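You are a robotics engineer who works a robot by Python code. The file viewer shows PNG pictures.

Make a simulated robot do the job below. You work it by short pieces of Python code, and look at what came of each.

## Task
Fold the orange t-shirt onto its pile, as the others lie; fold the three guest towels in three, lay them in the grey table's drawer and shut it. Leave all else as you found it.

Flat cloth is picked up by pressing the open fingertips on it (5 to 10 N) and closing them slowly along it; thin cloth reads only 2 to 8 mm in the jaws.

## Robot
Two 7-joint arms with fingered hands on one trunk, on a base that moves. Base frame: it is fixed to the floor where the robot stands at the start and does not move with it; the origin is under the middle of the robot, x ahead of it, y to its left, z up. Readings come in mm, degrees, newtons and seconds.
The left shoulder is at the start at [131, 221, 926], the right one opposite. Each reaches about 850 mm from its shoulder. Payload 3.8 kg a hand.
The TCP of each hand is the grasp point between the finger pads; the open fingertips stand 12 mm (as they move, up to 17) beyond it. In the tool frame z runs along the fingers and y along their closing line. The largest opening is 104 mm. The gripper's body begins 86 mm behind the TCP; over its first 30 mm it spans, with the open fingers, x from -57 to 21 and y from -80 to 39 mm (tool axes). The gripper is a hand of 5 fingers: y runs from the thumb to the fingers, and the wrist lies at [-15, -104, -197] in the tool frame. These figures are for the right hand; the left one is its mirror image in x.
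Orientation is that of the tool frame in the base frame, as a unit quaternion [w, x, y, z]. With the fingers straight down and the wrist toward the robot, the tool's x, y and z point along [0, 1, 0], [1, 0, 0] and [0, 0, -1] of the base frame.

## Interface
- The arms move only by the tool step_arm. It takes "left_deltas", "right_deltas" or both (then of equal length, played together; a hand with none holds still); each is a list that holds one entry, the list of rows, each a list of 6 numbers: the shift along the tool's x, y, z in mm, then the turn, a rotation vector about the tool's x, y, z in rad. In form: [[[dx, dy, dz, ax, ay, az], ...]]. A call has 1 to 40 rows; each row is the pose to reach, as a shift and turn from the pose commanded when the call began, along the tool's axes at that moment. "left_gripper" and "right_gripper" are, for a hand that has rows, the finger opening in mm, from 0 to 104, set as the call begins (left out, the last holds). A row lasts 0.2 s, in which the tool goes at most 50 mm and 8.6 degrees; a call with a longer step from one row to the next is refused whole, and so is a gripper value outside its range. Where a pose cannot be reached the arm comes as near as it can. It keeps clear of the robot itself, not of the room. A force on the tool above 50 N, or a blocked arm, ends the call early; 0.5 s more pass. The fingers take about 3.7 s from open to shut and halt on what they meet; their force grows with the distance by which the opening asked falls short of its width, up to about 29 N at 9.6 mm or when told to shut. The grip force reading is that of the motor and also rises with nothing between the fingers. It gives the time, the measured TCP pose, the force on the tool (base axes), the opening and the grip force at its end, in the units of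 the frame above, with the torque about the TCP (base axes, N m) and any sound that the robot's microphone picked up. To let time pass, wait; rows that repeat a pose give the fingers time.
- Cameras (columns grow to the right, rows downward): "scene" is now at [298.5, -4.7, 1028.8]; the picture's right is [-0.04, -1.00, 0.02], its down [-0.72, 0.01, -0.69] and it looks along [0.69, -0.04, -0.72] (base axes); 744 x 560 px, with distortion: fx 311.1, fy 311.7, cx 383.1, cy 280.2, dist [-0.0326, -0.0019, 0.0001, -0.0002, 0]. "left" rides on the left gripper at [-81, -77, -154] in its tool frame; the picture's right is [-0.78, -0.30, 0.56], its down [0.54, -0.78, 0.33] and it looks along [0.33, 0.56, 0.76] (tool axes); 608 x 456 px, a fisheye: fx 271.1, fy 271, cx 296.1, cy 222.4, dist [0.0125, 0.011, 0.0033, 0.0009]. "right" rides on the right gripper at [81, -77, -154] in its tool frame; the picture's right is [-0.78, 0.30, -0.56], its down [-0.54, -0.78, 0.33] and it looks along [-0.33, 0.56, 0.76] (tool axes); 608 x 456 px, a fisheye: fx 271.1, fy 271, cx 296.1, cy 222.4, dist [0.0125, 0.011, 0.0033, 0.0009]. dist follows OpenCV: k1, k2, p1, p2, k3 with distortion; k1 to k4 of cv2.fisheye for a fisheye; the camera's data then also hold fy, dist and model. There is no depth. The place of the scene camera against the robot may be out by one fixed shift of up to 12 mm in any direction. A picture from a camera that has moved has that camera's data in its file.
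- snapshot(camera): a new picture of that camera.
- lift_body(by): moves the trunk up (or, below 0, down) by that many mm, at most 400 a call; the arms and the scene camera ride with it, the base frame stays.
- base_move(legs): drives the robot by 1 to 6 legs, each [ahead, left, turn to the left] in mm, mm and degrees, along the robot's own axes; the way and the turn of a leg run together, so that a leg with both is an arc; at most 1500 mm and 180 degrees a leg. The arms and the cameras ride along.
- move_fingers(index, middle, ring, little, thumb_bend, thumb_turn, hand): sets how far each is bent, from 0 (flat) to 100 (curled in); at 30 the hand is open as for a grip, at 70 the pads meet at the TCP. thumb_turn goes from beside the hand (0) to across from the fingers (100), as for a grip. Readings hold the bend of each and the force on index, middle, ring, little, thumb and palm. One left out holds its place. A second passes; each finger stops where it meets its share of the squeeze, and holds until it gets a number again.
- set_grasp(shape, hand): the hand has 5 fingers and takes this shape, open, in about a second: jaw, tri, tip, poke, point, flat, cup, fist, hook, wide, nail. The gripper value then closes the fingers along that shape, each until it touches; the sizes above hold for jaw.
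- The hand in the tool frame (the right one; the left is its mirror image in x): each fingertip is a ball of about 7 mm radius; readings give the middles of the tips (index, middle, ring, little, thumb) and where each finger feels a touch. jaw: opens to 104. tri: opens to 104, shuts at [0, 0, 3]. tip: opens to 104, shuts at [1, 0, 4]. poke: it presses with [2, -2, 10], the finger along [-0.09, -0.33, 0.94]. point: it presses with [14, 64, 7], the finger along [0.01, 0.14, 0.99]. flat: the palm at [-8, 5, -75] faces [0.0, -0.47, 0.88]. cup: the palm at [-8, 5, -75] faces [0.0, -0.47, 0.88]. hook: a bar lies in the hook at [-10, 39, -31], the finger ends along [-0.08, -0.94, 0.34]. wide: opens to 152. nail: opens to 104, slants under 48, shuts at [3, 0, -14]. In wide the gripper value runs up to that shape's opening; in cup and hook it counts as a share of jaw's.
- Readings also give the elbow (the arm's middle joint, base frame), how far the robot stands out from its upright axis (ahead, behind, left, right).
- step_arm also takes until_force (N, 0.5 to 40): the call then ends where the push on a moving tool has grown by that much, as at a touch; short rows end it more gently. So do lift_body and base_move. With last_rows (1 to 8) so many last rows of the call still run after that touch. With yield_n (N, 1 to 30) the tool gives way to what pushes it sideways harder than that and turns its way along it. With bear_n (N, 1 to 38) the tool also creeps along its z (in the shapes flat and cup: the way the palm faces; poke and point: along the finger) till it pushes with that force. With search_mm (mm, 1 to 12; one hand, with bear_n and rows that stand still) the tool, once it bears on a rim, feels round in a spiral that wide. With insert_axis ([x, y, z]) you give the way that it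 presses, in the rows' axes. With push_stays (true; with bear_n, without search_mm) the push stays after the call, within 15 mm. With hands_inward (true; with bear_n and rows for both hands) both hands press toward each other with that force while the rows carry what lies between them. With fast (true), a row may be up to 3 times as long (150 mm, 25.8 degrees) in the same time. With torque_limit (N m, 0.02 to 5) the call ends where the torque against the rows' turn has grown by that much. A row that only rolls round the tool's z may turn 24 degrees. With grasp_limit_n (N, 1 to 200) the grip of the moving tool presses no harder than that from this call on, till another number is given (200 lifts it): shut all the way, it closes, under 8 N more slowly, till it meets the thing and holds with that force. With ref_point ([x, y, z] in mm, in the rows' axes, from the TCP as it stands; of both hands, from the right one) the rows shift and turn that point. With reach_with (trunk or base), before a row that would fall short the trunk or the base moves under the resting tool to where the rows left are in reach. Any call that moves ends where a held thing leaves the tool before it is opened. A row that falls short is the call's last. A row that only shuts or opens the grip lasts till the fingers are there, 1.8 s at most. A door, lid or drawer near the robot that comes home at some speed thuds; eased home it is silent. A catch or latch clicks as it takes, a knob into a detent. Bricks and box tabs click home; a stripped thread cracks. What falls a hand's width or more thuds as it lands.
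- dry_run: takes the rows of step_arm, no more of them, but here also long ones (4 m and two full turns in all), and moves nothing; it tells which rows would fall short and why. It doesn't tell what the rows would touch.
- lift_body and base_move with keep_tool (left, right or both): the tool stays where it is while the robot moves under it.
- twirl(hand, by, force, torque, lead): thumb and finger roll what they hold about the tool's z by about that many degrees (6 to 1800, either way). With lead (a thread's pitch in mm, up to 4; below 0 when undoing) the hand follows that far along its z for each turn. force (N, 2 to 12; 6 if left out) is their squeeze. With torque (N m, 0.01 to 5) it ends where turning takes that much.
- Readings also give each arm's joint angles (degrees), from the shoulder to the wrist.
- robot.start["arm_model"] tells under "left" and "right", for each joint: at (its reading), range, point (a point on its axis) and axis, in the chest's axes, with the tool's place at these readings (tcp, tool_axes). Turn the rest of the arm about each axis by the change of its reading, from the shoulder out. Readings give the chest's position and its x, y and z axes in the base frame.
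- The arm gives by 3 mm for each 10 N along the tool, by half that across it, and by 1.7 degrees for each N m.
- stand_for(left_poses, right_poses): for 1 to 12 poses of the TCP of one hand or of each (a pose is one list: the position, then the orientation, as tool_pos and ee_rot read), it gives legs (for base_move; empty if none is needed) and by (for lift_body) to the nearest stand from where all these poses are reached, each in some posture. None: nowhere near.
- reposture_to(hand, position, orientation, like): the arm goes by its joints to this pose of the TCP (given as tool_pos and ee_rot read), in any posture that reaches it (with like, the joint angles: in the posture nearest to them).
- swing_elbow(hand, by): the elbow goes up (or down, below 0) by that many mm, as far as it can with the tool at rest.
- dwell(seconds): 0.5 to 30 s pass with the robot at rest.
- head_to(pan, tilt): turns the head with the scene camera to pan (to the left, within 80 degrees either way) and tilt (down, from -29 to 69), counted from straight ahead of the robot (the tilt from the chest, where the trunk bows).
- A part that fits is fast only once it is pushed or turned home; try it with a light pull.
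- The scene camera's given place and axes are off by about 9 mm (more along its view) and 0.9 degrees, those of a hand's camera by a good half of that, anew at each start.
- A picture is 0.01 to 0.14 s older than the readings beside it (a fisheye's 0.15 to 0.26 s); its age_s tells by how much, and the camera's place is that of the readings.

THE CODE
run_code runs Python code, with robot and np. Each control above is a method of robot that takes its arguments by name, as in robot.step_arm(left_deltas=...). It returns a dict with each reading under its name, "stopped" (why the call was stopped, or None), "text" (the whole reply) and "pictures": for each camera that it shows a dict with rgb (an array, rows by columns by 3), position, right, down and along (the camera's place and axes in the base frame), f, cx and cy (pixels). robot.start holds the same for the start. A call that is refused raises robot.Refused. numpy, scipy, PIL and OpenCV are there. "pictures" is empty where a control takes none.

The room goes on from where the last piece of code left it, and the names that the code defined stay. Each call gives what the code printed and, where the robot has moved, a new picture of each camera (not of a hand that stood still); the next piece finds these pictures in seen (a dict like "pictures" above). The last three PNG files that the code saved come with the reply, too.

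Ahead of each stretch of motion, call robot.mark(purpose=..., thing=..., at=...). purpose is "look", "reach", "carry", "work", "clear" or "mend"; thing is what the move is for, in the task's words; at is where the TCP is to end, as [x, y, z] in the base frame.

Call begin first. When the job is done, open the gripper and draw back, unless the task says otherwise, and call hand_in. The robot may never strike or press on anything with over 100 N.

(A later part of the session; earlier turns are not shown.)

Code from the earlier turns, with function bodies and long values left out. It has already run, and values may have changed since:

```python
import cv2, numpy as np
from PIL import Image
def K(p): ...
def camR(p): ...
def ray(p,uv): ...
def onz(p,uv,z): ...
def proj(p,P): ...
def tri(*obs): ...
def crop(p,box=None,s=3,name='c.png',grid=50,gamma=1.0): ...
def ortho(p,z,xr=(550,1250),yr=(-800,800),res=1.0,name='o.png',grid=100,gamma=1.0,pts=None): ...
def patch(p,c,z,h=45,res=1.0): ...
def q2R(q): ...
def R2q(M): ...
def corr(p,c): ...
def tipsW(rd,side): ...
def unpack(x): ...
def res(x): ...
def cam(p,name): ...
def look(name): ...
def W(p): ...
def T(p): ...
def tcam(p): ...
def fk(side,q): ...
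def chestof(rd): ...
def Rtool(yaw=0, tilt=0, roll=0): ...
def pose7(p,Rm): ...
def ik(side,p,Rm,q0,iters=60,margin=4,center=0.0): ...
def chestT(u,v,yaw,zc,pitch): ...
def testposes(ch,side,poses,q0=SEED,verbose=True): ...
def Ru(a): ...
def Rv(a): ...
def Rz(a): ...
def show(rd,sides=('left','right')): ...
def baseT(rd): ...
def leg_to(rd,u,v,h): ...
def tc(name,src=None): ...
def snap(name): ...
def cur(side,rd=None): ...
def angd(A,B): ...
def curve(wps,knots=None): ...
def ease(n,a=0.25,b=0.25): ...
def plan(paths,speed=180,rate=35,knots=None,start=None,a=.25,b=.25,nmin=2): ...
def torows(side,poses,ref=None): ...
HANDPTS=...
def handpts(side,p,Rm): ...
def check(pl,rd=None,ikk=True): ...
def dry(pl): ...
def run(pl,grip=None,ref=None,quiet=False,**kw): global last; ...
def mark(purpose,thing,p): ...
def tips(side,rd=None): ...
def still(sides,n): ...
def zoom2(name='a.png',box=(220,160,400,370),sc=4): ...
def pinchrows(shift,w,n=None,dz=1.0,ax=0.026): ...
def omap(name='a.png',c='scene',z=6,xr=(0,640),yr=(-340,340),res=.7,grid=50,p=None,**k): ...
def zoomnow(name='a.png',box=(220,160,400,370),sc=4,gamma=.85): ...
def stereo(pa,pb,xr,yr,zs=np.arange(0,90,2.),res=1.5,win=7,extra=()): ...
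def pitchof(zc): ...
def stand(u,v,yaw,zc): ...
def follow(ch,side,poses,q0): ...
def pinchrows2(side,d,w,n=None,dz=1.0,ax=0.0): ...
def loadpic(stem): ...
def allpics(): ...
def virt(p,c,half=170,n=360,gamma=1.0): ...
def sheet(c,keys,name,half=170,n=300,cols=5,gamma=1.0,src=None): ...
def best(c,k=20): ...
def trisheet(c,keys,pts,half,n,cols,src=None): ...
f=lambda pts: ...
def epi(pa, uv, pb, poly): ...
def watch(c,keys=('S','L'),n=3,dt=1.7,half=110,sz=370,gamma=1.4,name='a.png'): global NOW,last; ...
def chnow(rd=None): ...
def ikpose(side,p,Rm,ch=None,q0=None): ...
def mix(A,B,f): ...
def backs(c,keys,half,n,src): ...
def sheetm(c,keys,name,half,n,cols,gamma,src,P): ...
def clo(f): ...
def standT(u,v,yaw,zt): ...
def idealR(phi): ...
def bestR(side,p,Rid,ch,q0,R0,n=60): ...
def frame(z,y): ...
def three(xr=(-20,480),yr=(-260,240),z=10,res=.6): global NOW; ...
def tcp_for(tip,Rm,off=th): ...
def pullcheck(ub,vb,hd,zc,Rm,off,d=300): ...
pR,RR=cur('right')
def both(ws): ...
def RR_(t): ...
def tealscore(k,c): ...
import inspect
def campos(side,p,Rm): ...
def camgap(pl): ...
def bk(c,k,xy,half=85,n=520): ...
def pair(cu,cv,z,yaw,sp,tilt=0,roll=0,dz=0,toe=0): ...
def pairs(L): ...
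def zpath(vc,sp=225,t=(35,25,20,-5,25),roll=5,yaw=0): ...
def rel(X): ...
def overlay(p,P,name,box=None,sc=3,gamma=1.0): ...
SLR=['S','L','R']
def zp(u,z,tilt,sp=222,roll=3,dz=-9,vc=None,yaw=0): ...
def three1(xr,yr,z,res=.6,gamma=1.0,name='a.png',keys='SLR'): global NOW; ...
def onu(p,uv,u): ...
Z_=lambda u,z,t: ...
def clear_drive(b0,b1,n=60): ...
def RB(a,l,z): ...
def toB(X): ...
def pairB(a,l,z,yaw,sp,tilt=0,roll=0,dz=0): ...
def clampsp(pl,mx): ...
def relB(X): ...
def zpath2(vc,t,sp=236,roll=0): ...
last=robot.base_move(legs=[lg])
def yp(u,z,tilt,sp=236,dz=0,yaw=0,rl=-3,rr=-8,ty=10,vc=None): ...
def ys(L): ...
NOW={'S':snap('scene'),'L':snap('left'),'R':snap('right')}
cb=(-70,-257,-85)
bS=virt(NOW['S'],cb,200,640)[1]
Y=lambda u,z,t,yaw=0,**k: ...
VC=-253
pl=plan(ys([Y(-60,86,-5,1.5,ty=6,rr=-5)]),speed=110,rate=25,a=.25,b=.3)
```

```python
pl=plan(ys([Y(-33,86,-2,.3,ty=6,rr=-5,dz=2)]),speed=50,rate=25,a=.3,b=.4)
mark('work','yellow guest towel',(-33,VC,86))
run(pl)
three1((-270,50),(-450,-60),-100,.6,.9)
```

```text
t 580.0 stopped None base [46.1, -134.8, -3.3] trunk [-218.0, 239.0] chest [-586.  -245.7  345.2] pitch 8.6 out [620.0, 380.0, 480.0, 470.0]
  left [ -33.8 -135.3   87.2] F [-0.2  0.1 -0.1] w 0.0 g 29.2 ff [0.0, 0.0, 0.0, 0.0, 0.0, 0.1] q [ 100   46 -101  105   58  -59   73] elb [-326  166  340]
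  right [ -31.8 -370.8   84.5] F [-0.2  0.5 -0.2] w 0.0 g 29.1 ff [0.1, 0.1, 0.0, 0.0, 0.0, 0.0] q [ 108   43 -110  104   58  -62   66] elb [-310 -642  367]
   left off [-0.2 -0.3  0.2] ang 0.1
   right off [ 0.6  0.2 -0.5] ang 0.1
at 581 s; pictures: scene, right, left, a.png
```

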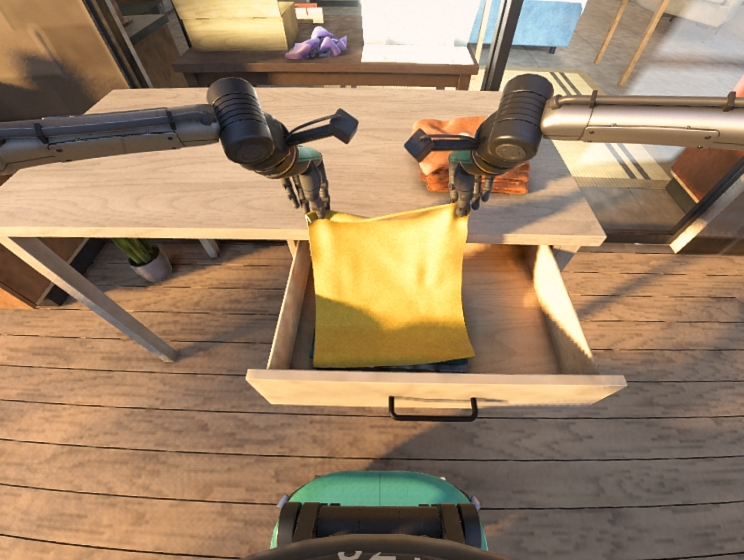

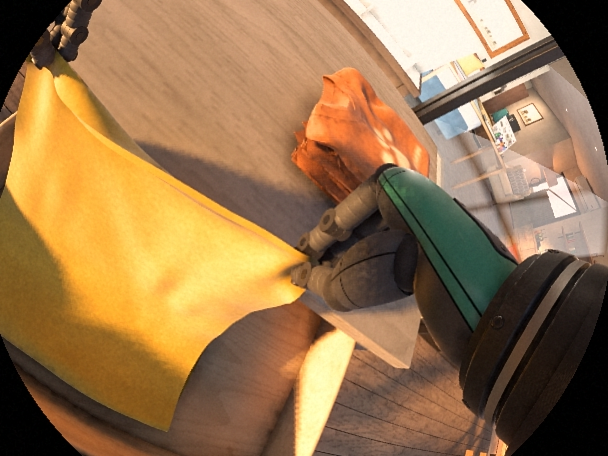

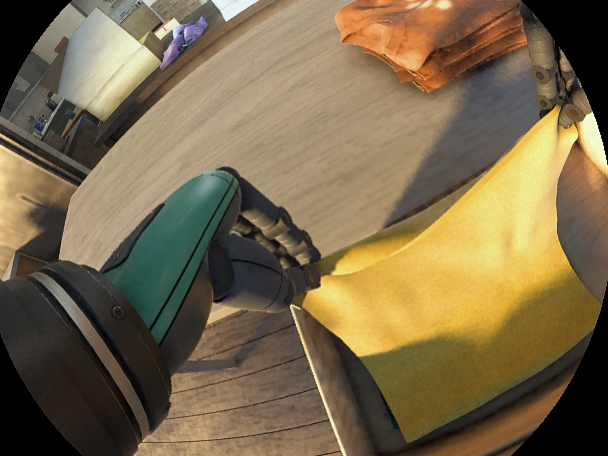

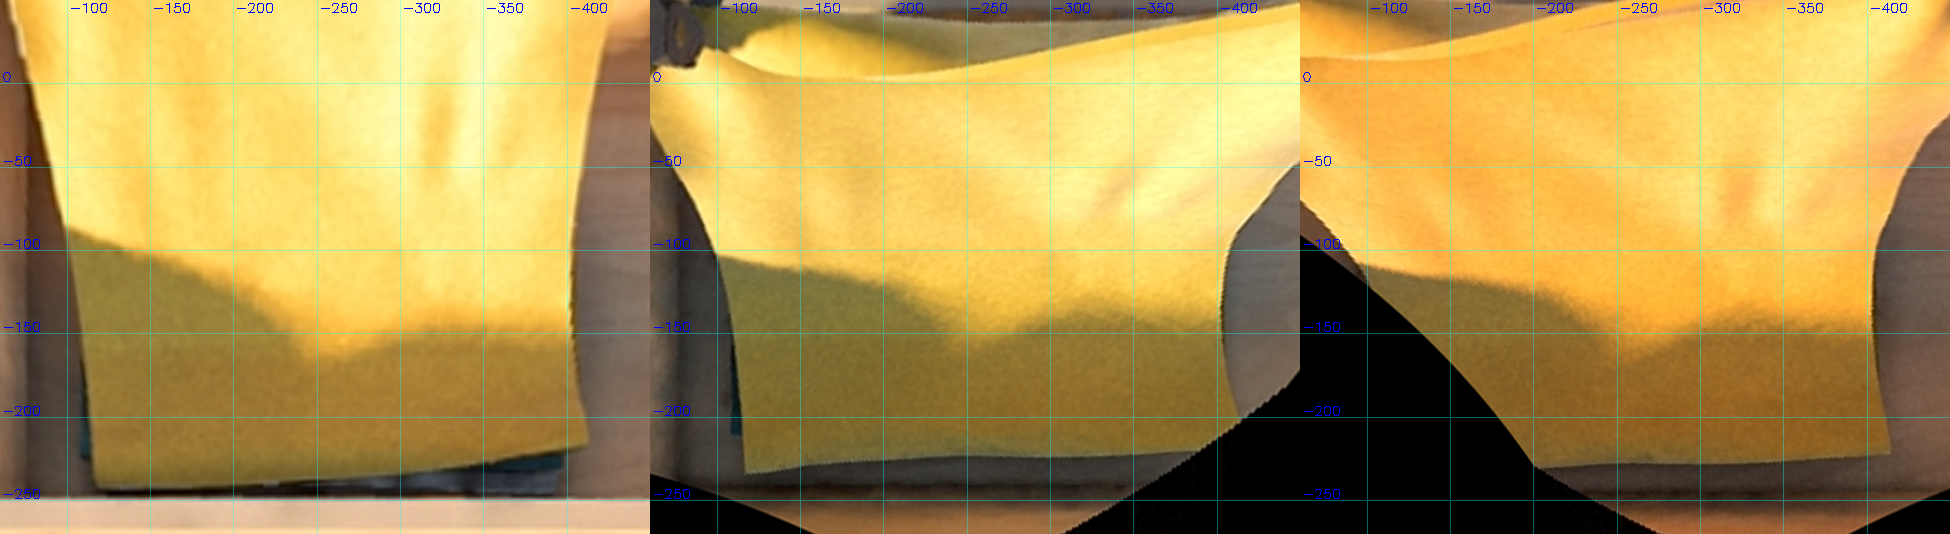

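```python
VC=-256
K=dict(ty=4,rr=-3)
def Y2(u,z,t,yaw=0,rl=-4,**k): return yp(u,z,t,yaw=yaw,rl=rl,**{**K,**k})
pl=plan(ys([Y2(-25,80,-2,-4.5,rl=-7,rr=-5,dz=8),Y2(-52,64,-3,-1.5,rl=-7,rr=-5,dz=4),Y2(-78,41,-5,0,rl=-7),Y2(-114,5,-7,.5,rl=-6),Y2(-158,-38,-11,1),Y2(-186,-72,-14,1,rl=-3,rr=-1)]),speed=85,rate=25,a=.15,b=.3)
check(pl);print(round(camgap(pl)))
for sd in pl:
    H=handpts(sd,*pl[sd][-1]);print(sd,H[H[:,2]<-20][:,0].min().round(),H[H[:,2]<-45][:,1].max().round())
mark('work','yellow guest towel',(-186,VC,-72))
run(pl)
three1((-270,50),(-450,-60),-95,.6,.9)
zoomnow('b.png')
```

```text
left rows 24 body zmin -42 ikerr 0 elbow zmin 280 qend [  86   46 -112  117   42  -62   90]
right rows 24 body zmin -40 ikerr 0 elbow zmin 304 qend [  93   48 -119  118   43  -59   84]
82
left -220.0 -94.0
right -215.0 -366.0
t 586.6 stopped None base [46.1, -134.8, -3.3] trunk [-218.0, 239.0] chest [-586.4 -245.9  346.4] pitch 8.6 out [480.0, 380.0, 480.0, 490.0]
  left [-187.7 -138.   -71.8] F [ 0.2 -0.3  0.2] w 0.0 g 29.0 ff [0.1, 0.0, 0.1, 0.1, 0.0, 0.0] q [  85   47 -111  117   41  -62   90] elb [-340  172  278]
  right [-183.6 -373.1  -72.2] F [-0.2  0.3 -0.4] w 0.0 g 29.5 ff [0.0, 0.0, 0.0, 0.0, 0.0, 0.1] q [  92   48 -119  118   43  -59   84] elb [-330 -663  303]
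   left off [0.4 0.1 0.2] ang 0.4
   right off [ 0.3  0.9 -0.2] ang 0.3
at 587 s; pictures: scene, right, left, a.png, b.png
```

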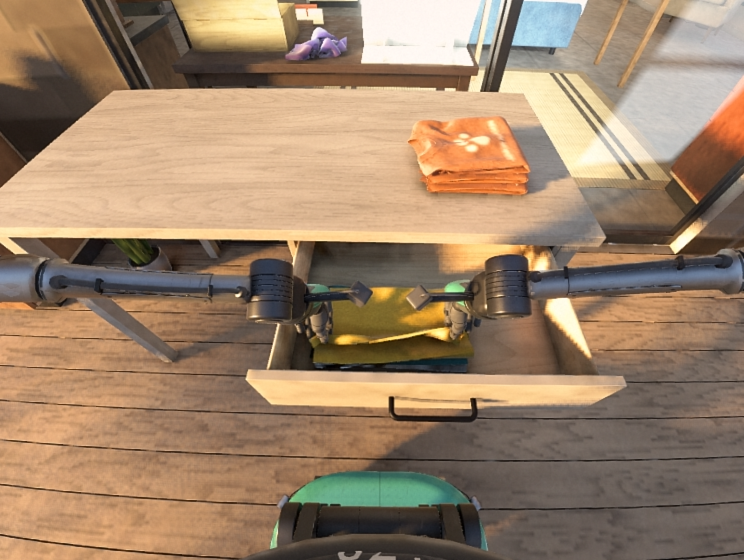

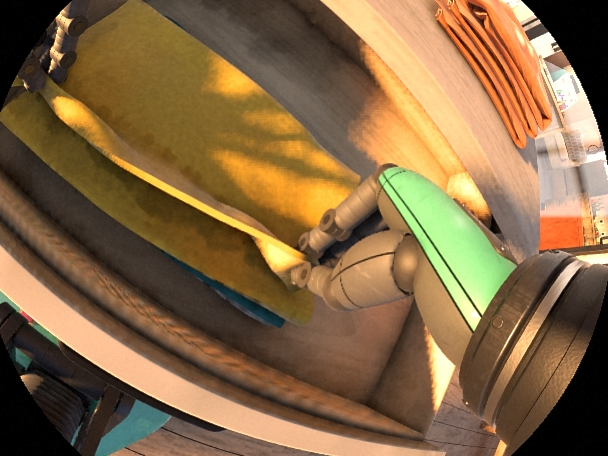

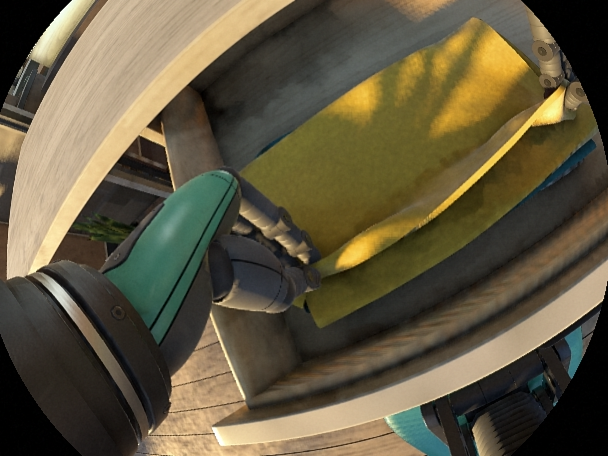

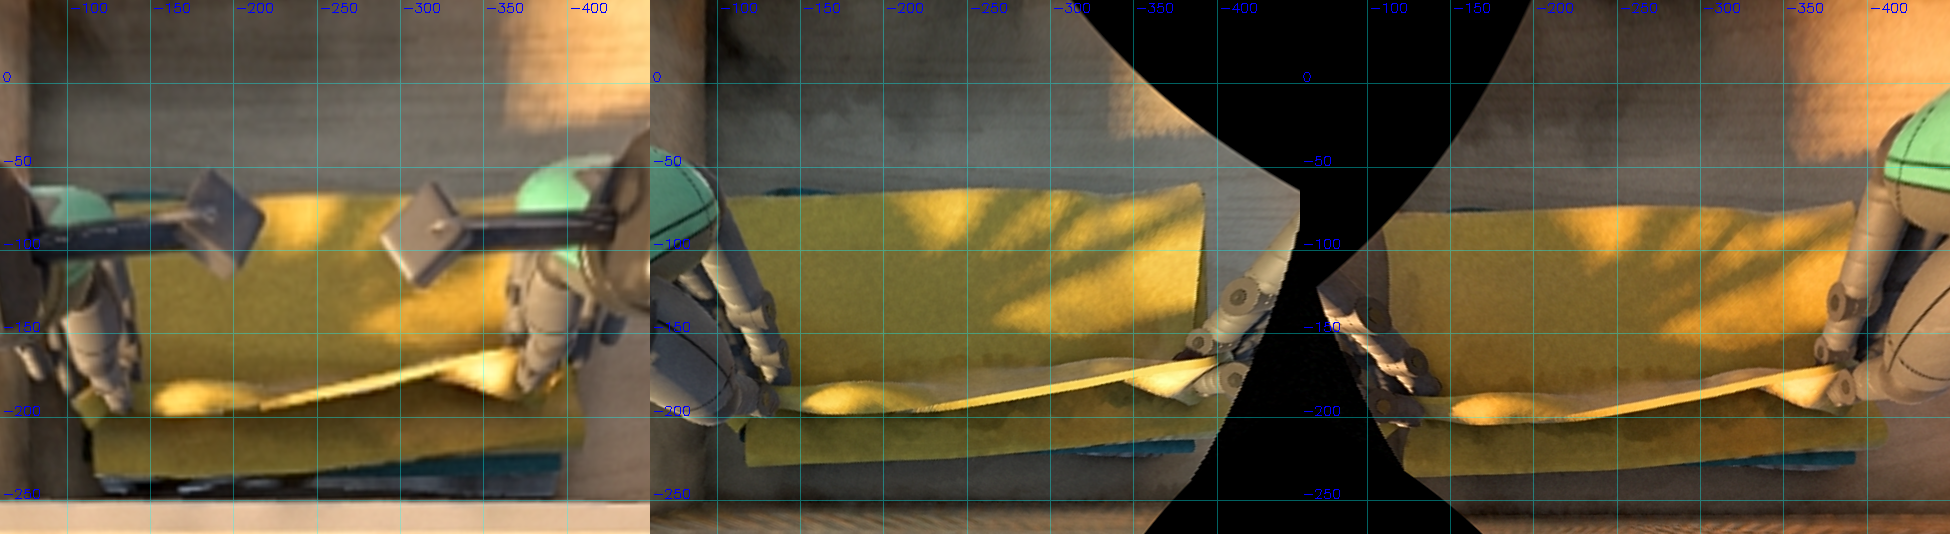

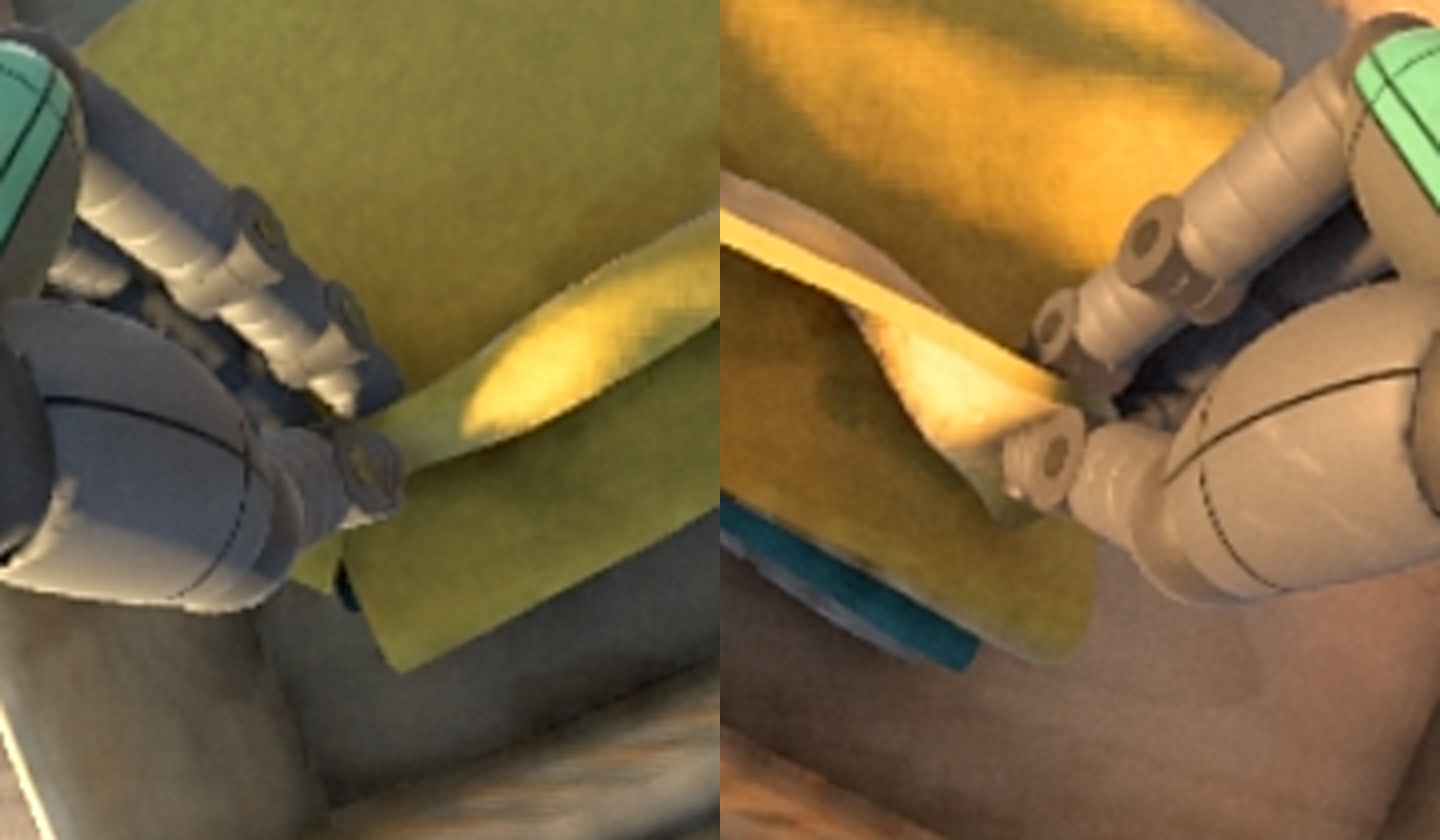

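```python
A=[(-188,-72,-15),(-191,-73,-17),(-196,-73,-20),(-202,-72,-23),(-208,-71,-26),(-214,-69,-28),(-219,-65,-29),(-223,-57,-29),(-224,-43,-28),(-222,-24,-26),(-217,-2,-22),(-210,20,-18),(-203,40,-14),(-197,55,-11),(-193,63,-9),(-192,66,-8)]
pl=ys([Y2(u,z,t,.3,rl=-3,rr=-1,ty=3) for u,z,t in A])
check(pl);print(round(camgap(pl)))
mark('clear','yellow guest towel',(-192,VC,66))
run(pl,grip={'left':21,'right':21})
three1((-270,50),(-450,-60),-95,.6,.9)
```

```text
left rows 16 body zmin -58 ikerr 0 elbow zmin 279 qend [  99   54 -104  133   52  -74   87]
right rows 16 body zmin -56 ikerr 0 elbow zmin 303 qend [ 108   57 -113  135   53  -71   83]
80
t 590.1 stopped None base [46.1, -134.8, -3.3] trunk [-218.0, 239.0] chest [-585.9 -245.6  345.4] pitch 8.6 out [470.0, 380.0, 500.0, 520.0]
  left [-191.9 -138.4   65.5] F [0.1 0.2 0.1] w 22.0 g 0.1 ff [0.1, 0.1, 0.0, 0.1, 0.1, 0.0] q [ 100   54 -104  133   53  -74   88] elb [-355  196  337]
  right [-191.4 -373.6   65.9] F [-0.2  0.2 -0.3] w 22.2 g 0.0 ff [0.0, 0.0, 0.1, 0.1, 0.0, 0.0] q [ 108   57 -113  135   54  -71   83] elb [-360 -693  360]
   left off [ 0.7 -0.4 -0.5] ang 0.6
   right off [-0.   0.4 -0.1] ang 0.1
at 590 s; pictures: scene, right, left, a.png
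```

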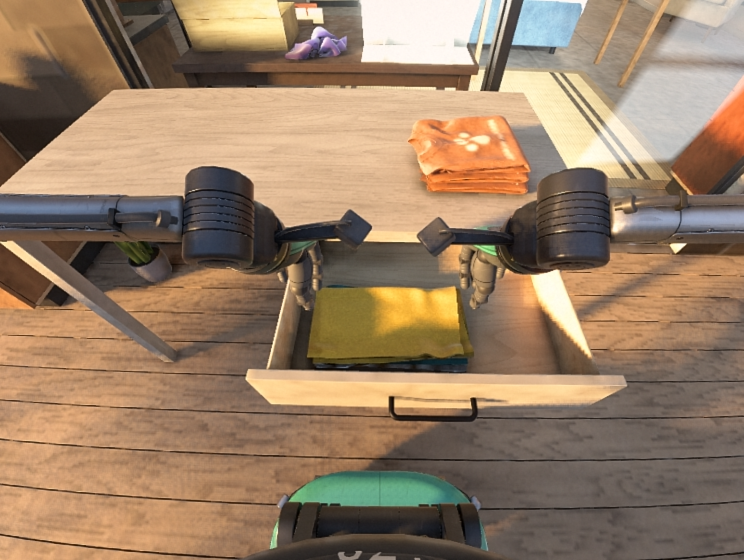

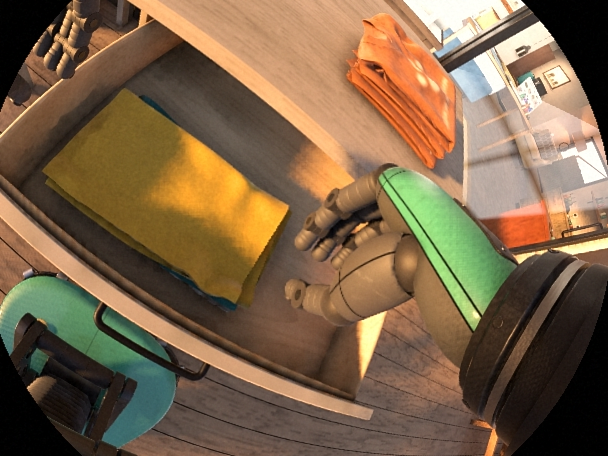

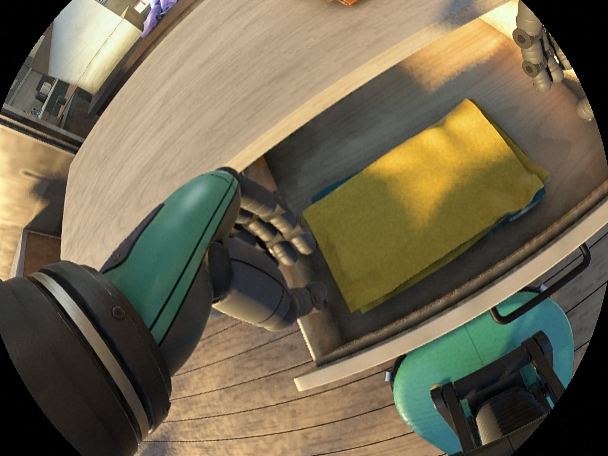

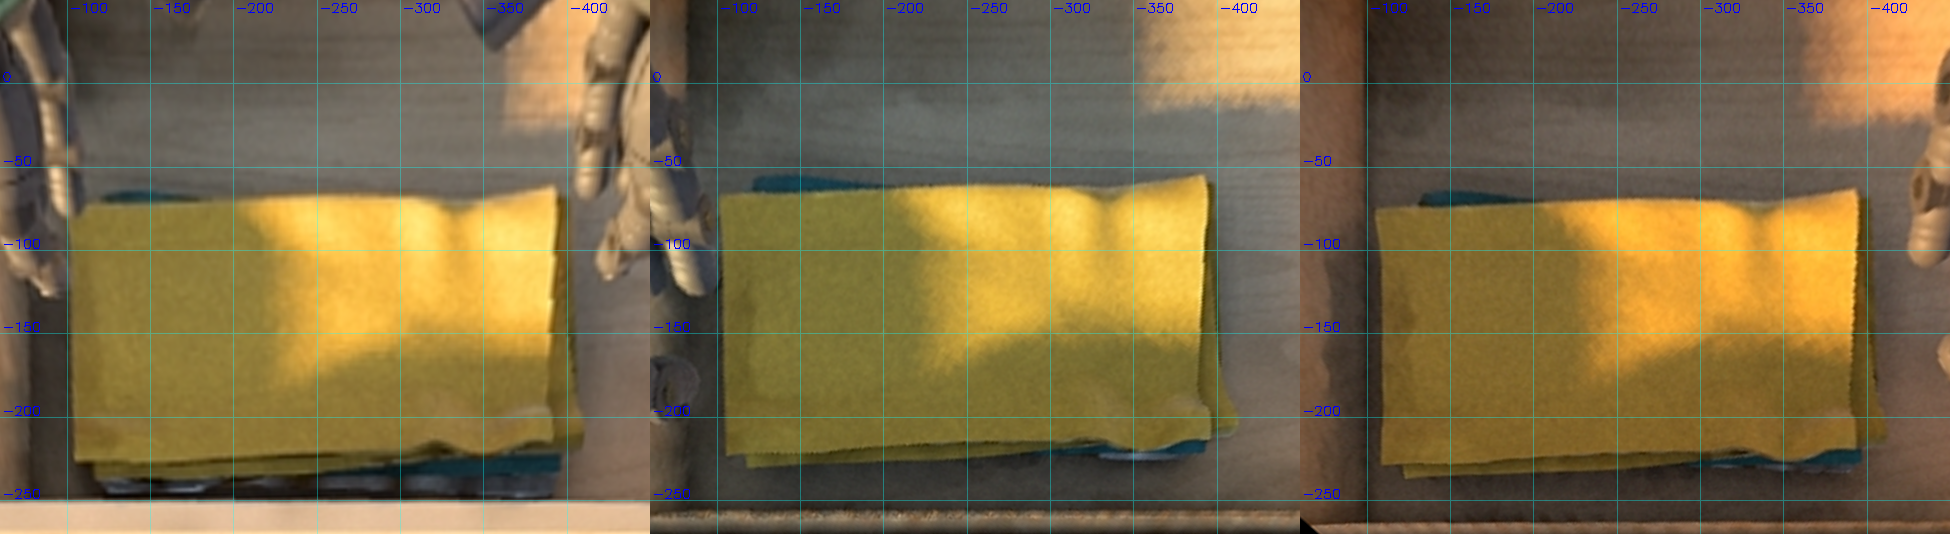

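```python
a=np.hstack([virt(NOW[k],(-190,-365,-92),70,600,.8)[0] for k in 'SLR']);b=np.hstack([virt(NOW[k],(-145,-255,-95),190,600,.8)[0] for k in 'SLR'])
Image.fromarray(np.vstack([a,b])).save('a.png')
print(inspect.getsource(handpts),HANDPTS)
```

```text
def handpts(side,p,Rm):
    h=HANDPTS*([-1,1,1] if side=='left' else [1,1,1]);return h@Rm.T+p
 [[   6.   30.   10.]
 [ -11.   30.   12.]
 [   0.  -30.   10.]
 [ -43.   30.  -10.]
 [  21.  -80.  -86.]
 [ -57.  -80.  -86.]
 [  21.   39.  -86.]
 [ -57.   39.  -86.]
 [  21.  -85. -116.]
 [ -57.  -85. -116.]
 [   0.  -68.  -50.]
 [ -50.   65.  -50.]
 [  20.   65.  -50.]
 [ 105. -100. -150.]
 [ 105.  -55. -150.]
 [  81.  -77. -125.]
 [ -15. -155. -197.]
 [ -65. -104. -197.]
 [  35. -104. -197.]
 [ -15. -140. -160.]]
at 590 s; pictures: a.png
```

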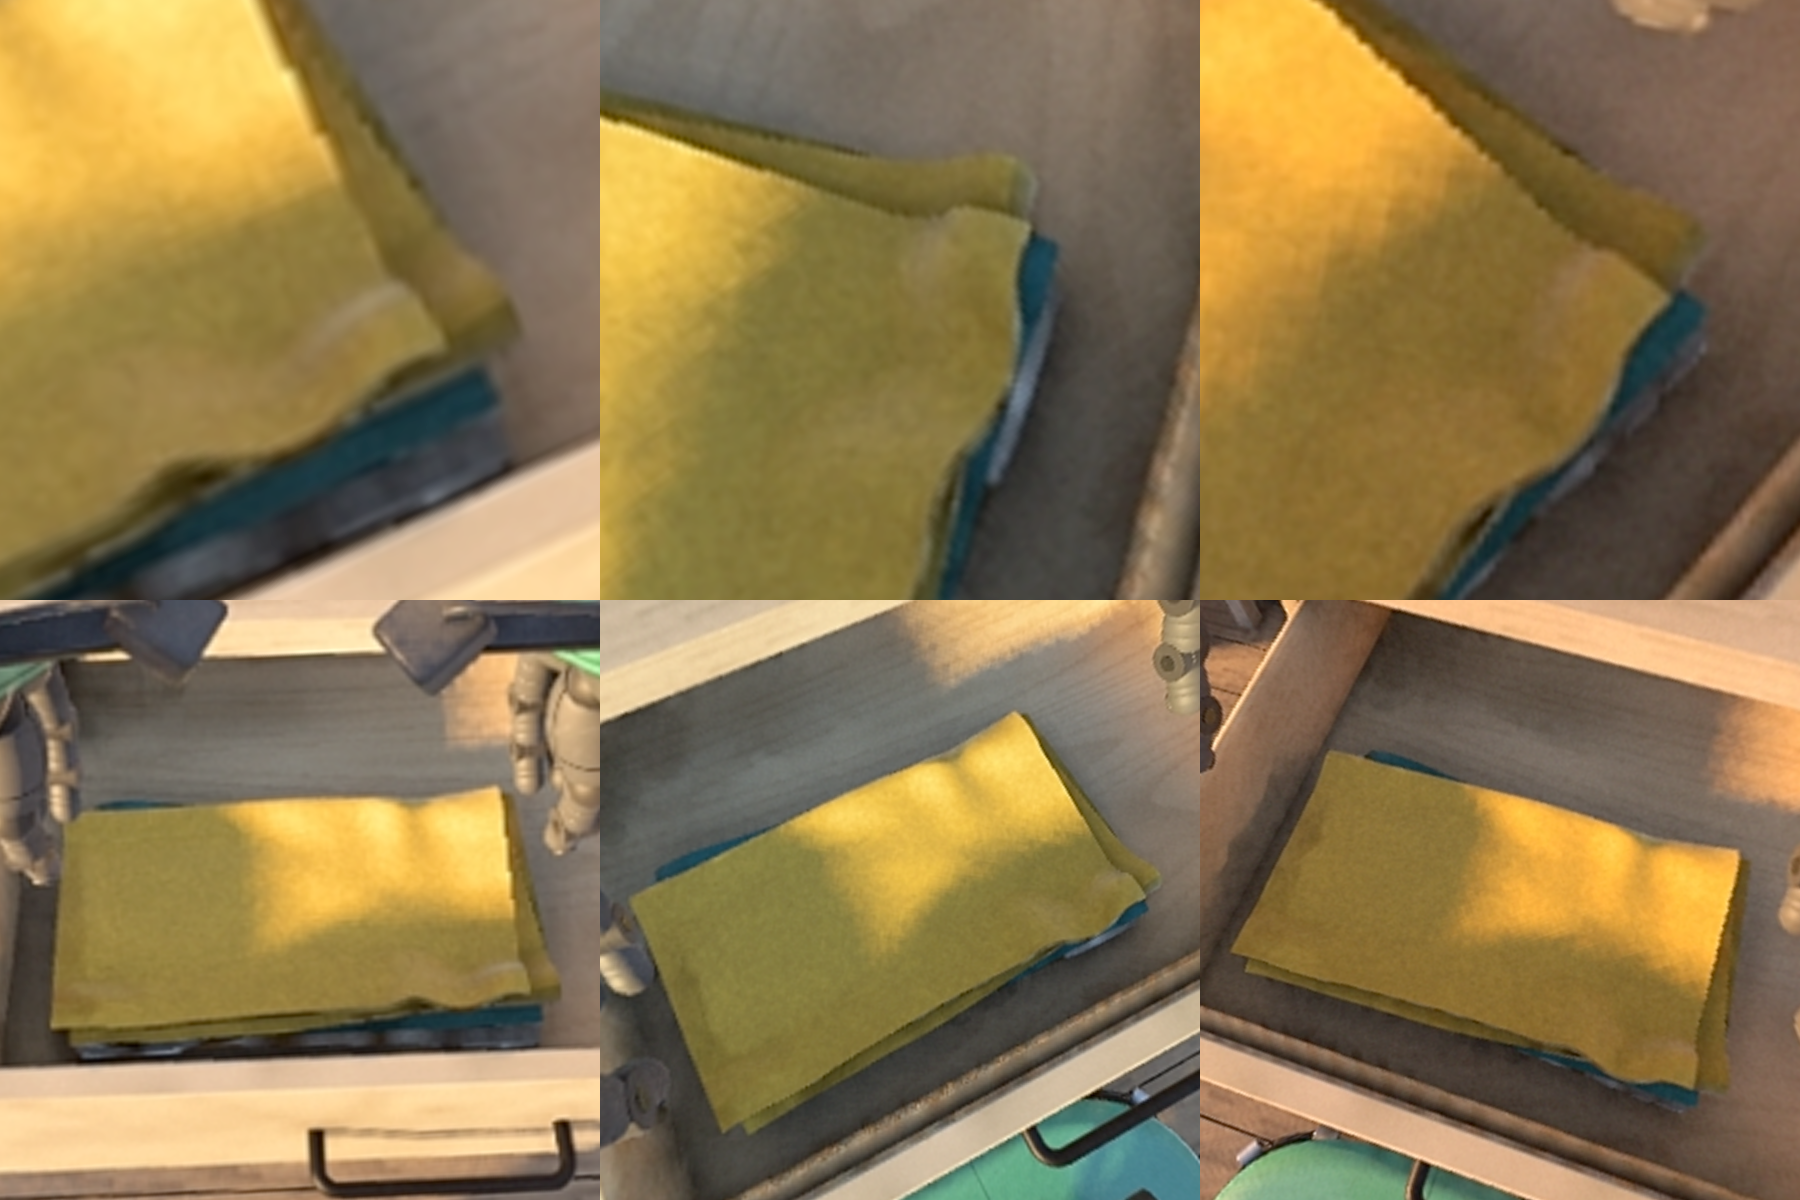

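```python
print(onz(NOW['S'],(263,404),-170),[onu(NOW['S'],q,-290).round() for q in [(268,404),(600,409),(247,376),(626,383)]])
B0=baseT(last);pR,RR0=cur('right')
for bu,bv in [(-598,-243),(-700,-243),(-740,-243),(-740,-180),(-770,-200)]:
    d=np.array([bu-B0[0],bv-B0[1],0]);ch=standT(bu,bv,0.6,345)
    for vv in (-330,-440):
        Kp=[(pR+d,RR0),(np.array([-345.,(vv+pR[1]+d[1])/2,20]),Rtool(0,0)),(np.array([-335.,vv,-40]),Rtool(0,20)),(np.array([-305.,vv,-72]),Rtool(0,35)),(np.array([-150.,vv,-72]),Rtool(0,42)),(np.array([-10.,vv,-72]),Rtool(0,48))]
        L=[]
        for (a,Ra),(b,Rb) in zip(Kp[:-1],Kp[1:]):
            for f in np.linspace(0,1,5)[:-1]: L.append((a+(b-a)*f,mix(Ra,Rb,f)))
        L.append(Kp[-1])
        we,mg,Q,El=follow(ch,'right',L,last['right_joint angles']);print((bu,bv),vv,round(we),mg.round(),Q[::4,3].round())
```

```text
Traceback (most recent call last):
  File "code283", line 1, in <module>
    print(onz(NOW['S'],(263,404),-170),[onu(NOW['S'],q,-290).round() for q in [(268,404),(600,409),(247,376),(626,383)]])
          ~~~^^^^^^^^^^^^^^^^^^^^^^^^^
  File "code2", line 26, in onz
    d=ray(p,uv); o=np.array(p['position'],float)
  File "code2", line 21, in ray
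    n=cv2.undistortPoints(uv,K(p),np.array(p['dist'],float)).reshape(-1,2)
                             ~^^^
TypeError: 'dict' object is not callable
at 590 s; pictures: none, as the robot has not moved
```

```python
def K(p): return np.array([[p['f'],0,p['cx']],[0,p.get('fy',p['f']),p['cy']],[0,0,1.]])
X=np.array([-100.,-300,-50]);print(onz(NOW['S'],proj(NOW['S'],X)[0],-50),onz(NOW['R'],proj(NOW['R'],X)[0],-50))
print([onu(NOW['S'],q,-290).round() for q in [(268,404),(600,409),(247,376),(626,383)]])
B0=baseT(last);pR,RR0=cur('right')
for bu,bv in [(-598,-243),(-700,-243),(-740,-243),(-740,-180),(-770,-200)]:
    d=np.array([bu-B0[0],bv-B0[1],0]);ch=standT(bu,bv,0.6,345)
    for vv in (-330,-440):
        Kp=[(pR+d,RR0),(np.array([-345.,(vv+pR[1]+d[1])/2,20]),Rtool(0,0)),(np.array([-335.,vv,-40]),Rtool(0,20)),(np.array([-305.,vv,-72]),Rtool(0,35)),(np.array([-150.,vv,-72]),Rtool(0,42)),(np.array([-10.,vv,-72]),Rtool(0,48))]
        L=[]
        for (a,Ra),(b,Rb) in zip(Kp[:-1],Kp[1:]):
            for f in np.linspace(0,1,5)[:-1]: L.append((a+(b-a)*f,mix(Ra,Rb,f)))
        L.append(Kp[-1])
        we,mg,Q,El=follow(ch,'right',L,last['right_joint angles']);print((bu,bv),vv,round(we),mg.round(),Q[::4,3].round())
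```

```text
[[-100. -300.  -50.]] [[-100. -300.  -50.]]
[array([-290.,  -24., -177.]), array([-290., -667., -177.]), array([-290.,  -39.,  -18.]), array([-290., -618.,  -23.])]
(-598, -243) -330 84 [ 62.  48.   7.   2. 110.   2.  39.] [134. 142. 141. 126. 111.  86.]
(-598, -243) -440 118 [ 61.  66.   6.   2. 108.  16.  34.] [134. 142. 142. 131. 115.  90.]
(-700, -243) -330 8 [ 62.  37.  11.   2. 110.  16.  31.] [134. 142. 134. 120.  96.  60.]
(-700, -243) -440 25 [ 62.  52.   8.   2. 110.  31.  25.] [134. 142. 139. 124. 100.  66.]
(-740, -243) -330 0 [ 62.  31.  15.   7. 110.  23.  29.] [134. 137. 129. 116.  89.  45.]
(-740, -243) -440 0 [ 62.  47.  17.   4. 110.  38.  22.] [134. 139. 134. 120.  93.  51.]
(-740, -180) -330 0 [ 62.  41.  16.   5. 110.  31.  26.] [134. 139. 133. 119.  92.  50.]
(-740, -180) -440 0 [ 62.  52.  15.   4. 110.  44.  14.] [134. 140. 133. 119.  92.  50.]
(-770, -200) -330 0 [ 62.  31.  19.  10. 110.  33.  21.] [134. 133. 128. 115.  85.  31.]
(-770, -200) -440 0 [ 62.  43.  20.   9. 110.  44.  10.] [134. 134. 130. 116.  87.  35.]
at 590 s; pictures: none, as the robot has not moved
```

```python
show(last,['left','right'])
print(baseT(last))
p=snap('scene')
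from PIL import Image
Image.fromarray(p['rgb']).resize((1488,1120)).save('scene_now.png')
```

```text
t 590.1 stopped None base [46.1, -134.8, -3.3] trunk [-218.0, 239.0] chest [-585.9 -245.6  345.4] pitch 8.6 out [470.0, 380.0, 500.0, 520.0]
  left [-191.9 -138.4   65.5] F [0.1 0.2 0.1] w 22.0 g 0.1 ff [0.1, 0.1, 0.0, 0.1, 0.1, 0.0] q [ 100   54 -104  133   53  -74   88] elb [-355  196  337]
  right [-191.4 -373.6   65.9] F [-0.2  0.2 -0.3] w 22.2 g 0.0 ff [0.0, 0.0, 0.1, 0.1, 0.0, 0.0] q [ 108   57 -113  135   54  -71   83] elb [-360 -693  360]
[-598.4 -243.4    0.6]
at 590 s; pictures: scene_now.png
```

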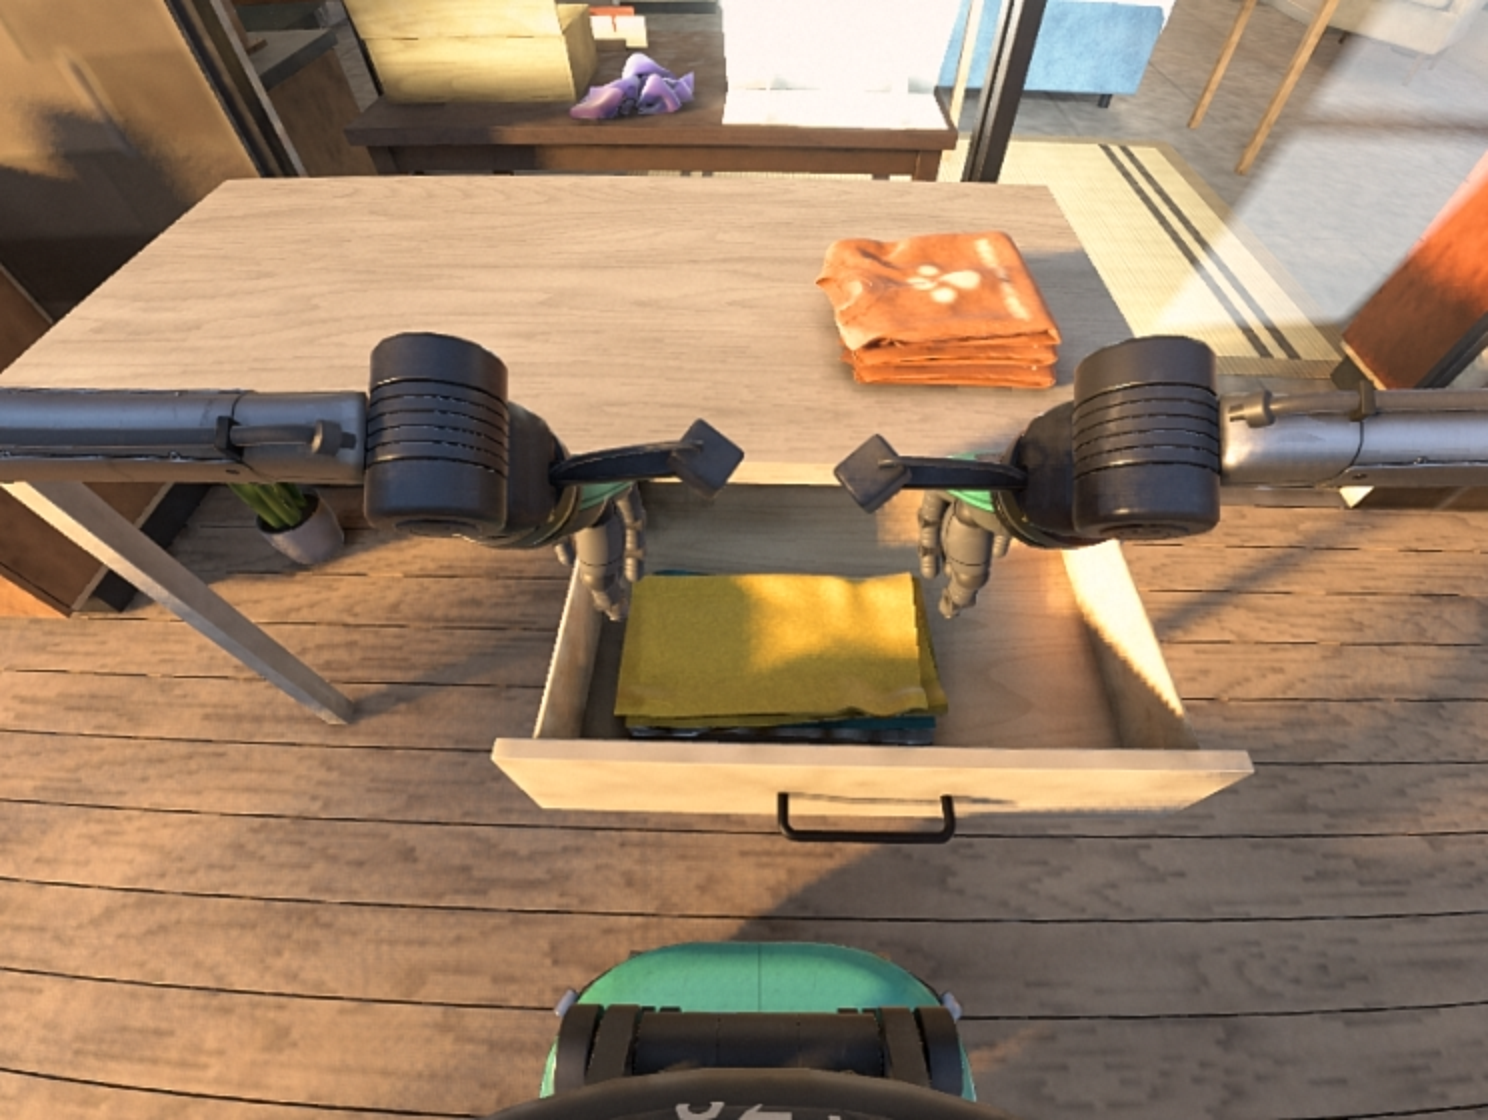

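```python
mark('reach','drawer',(-341,-374,66))
leg=leg_to(last,-748,-243,0.6);print(leg)
last=robot.base_move(legs=[leg]);show(last);print(baseT(last))
print(HANDPTS)
print(tips('right'))
print(last['right_fingertips'])
```

```text
[-149.6256528874437, 1.9685930161073644, -0.020000000000000573]
t 592.1 stopped None base [-101.0, -127.4, -2.9] trunk [-218.0, 239.0] chest [-730.5 -245.6  345.5] pitch 8.7 out [470.0, 340.0, 500.0, 520.0]
  left [-337.3 -137.2   65.1] F [0.3 0.2 0.2] w 22.0 g 0.0 ff [0.1, 0.0, 0.0, 0.0, 0.0, 0.0] q [ 100   54 -104  133   53  -74   88] elb [-501  197  337]
  right [-335.9 -372.4   65.6] F [-0.5  0.2 -0.5] w 22.0 g 0.1 ff [0.1, 0.0, 0.0, 0.0, 0.0, 0.0] q [ 108   57 -113  135   54  -71   83] elb [-503 -693  360]
[-745.6 -246.     1. ]
[[   6.   30.   10.]
 [ -11.   30.   12.]
 [   0.  -30.   10.]
 [ -43.   30.  -10.]
 [  21.  -80.  -86.]
 [ -57.  -80.  -86.]
 [  21.   39.  -86.]
 [ -57.   39.  -86.]
 [  21.  -85. -116.]
 [ -57.  -85. -116.]
 [   0.  -68.  -50.]
 [ -50.   65.  -50.]
 [  20.   65.  -50.]
 [ 105. -100. -150.]
 [ 105.  -55. -150.]
 [  81.  -77. -125.]
 [ -15. -155. -197.]
 [ -65. -104. -197.]
 [  35. -104. -197.]
 [ -15. -140. -160.]]
[[-318.6 -365.2   58.9]
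 [-318.5 -382.3   60. ]
 [-316.9 -399.    63.6]
 [-312.  -414.3   75.7]
 [-355.2 -373.7   65. ]]
[[6.3, 18.5, 4.0], [-10.8, 17.4, 3.4], [-27.6, 17.6, 0.1], [-43.4, 19.9, -12.2], [-0.1, -19.0, 3.3]]
at 592 s; pictures: scene, right, left
```

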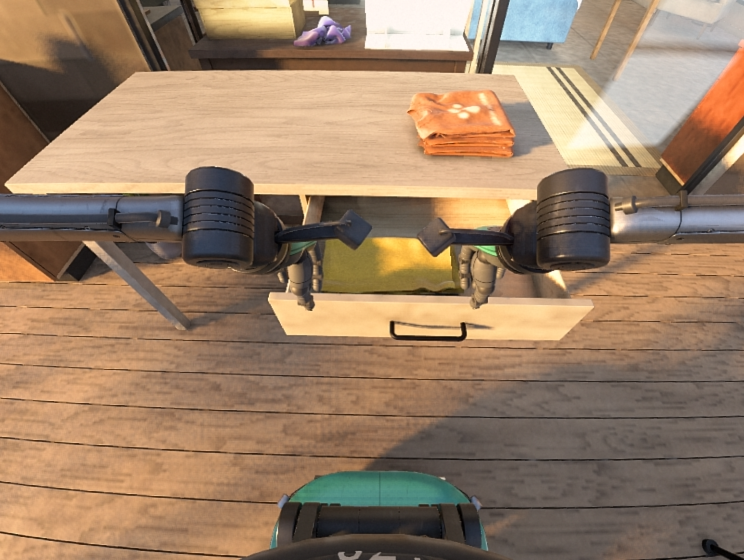

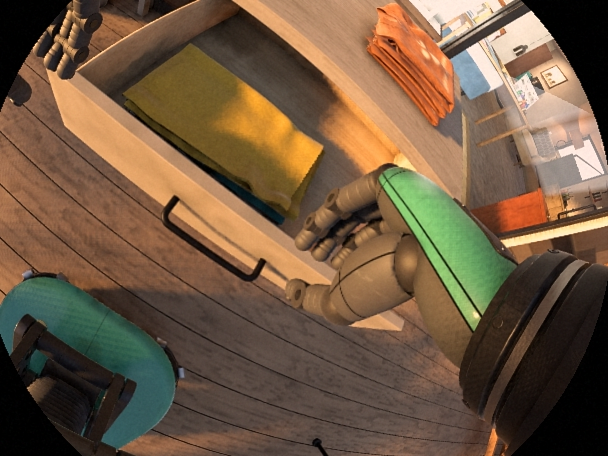

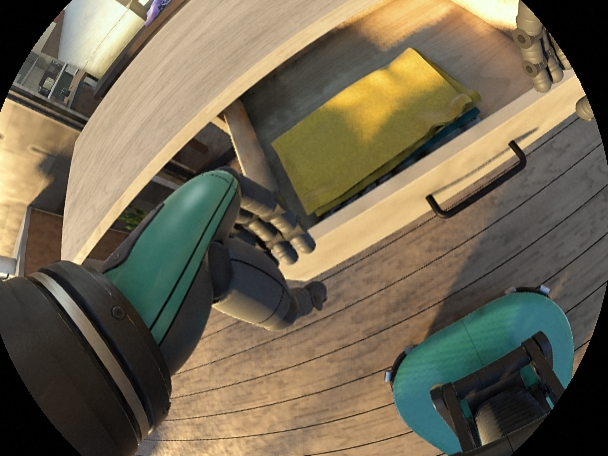

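```python
show(last);print(baseT(last))
NOW={'S':snap('scene'),'L':snap('left'),'R':snap('right')}
P=[(-290,-39,-27),(-290,-618,-27),(-290,-39,-170),(-290,-618,-170),(-328,-262,-108),(-328,-397,-108),(-290,-262,-108),(-290,-397,-108),(0,-100,0),(0,-500,0),(0,-100,-29),(0,-500,-29)]
overlay(NOW['S'],np.array(P,float),'o1.png',(230,160,630,380),3)
overlay(NOW['R'],np.array(P,float),'o2.png',(20,20,480,380),2)
overlay(NOW['L'],np.array(P,float),'o3.png',(200,0,608,320),2)
```

```text
t 592.1 stopped None base [-101.0, -127.4, -2.9] trunk [-218.0, 239.0] chest [-730.5 -245.6  345.5] pitch 8.7 out [470.0, 340.0, 500.0, 520.0]
  left [-337.3 -137.2   65.1] F [0.3 0.2 0.2] w 22.0 g 0.0 ff [0.1, 0.0, 0.0, 0.0, 0.0, 0.0] q [ 100   54 -104  133   53  -74   88] elb [-501  197  337]
  right [-335.9 -372.4   65.6] F [-0.5  0.2 -0.5] w 22.0 g 0.1 ff [0.1, 0.0, 0.0, 0.0, 0.0, 0.0] q [ 108   57 -113  135   54  -71   83] elb [-503 -693  360]
[-745.6 -246.     1. ]
at 592 s; pictures: o1.png, o2.png, o3.png
```

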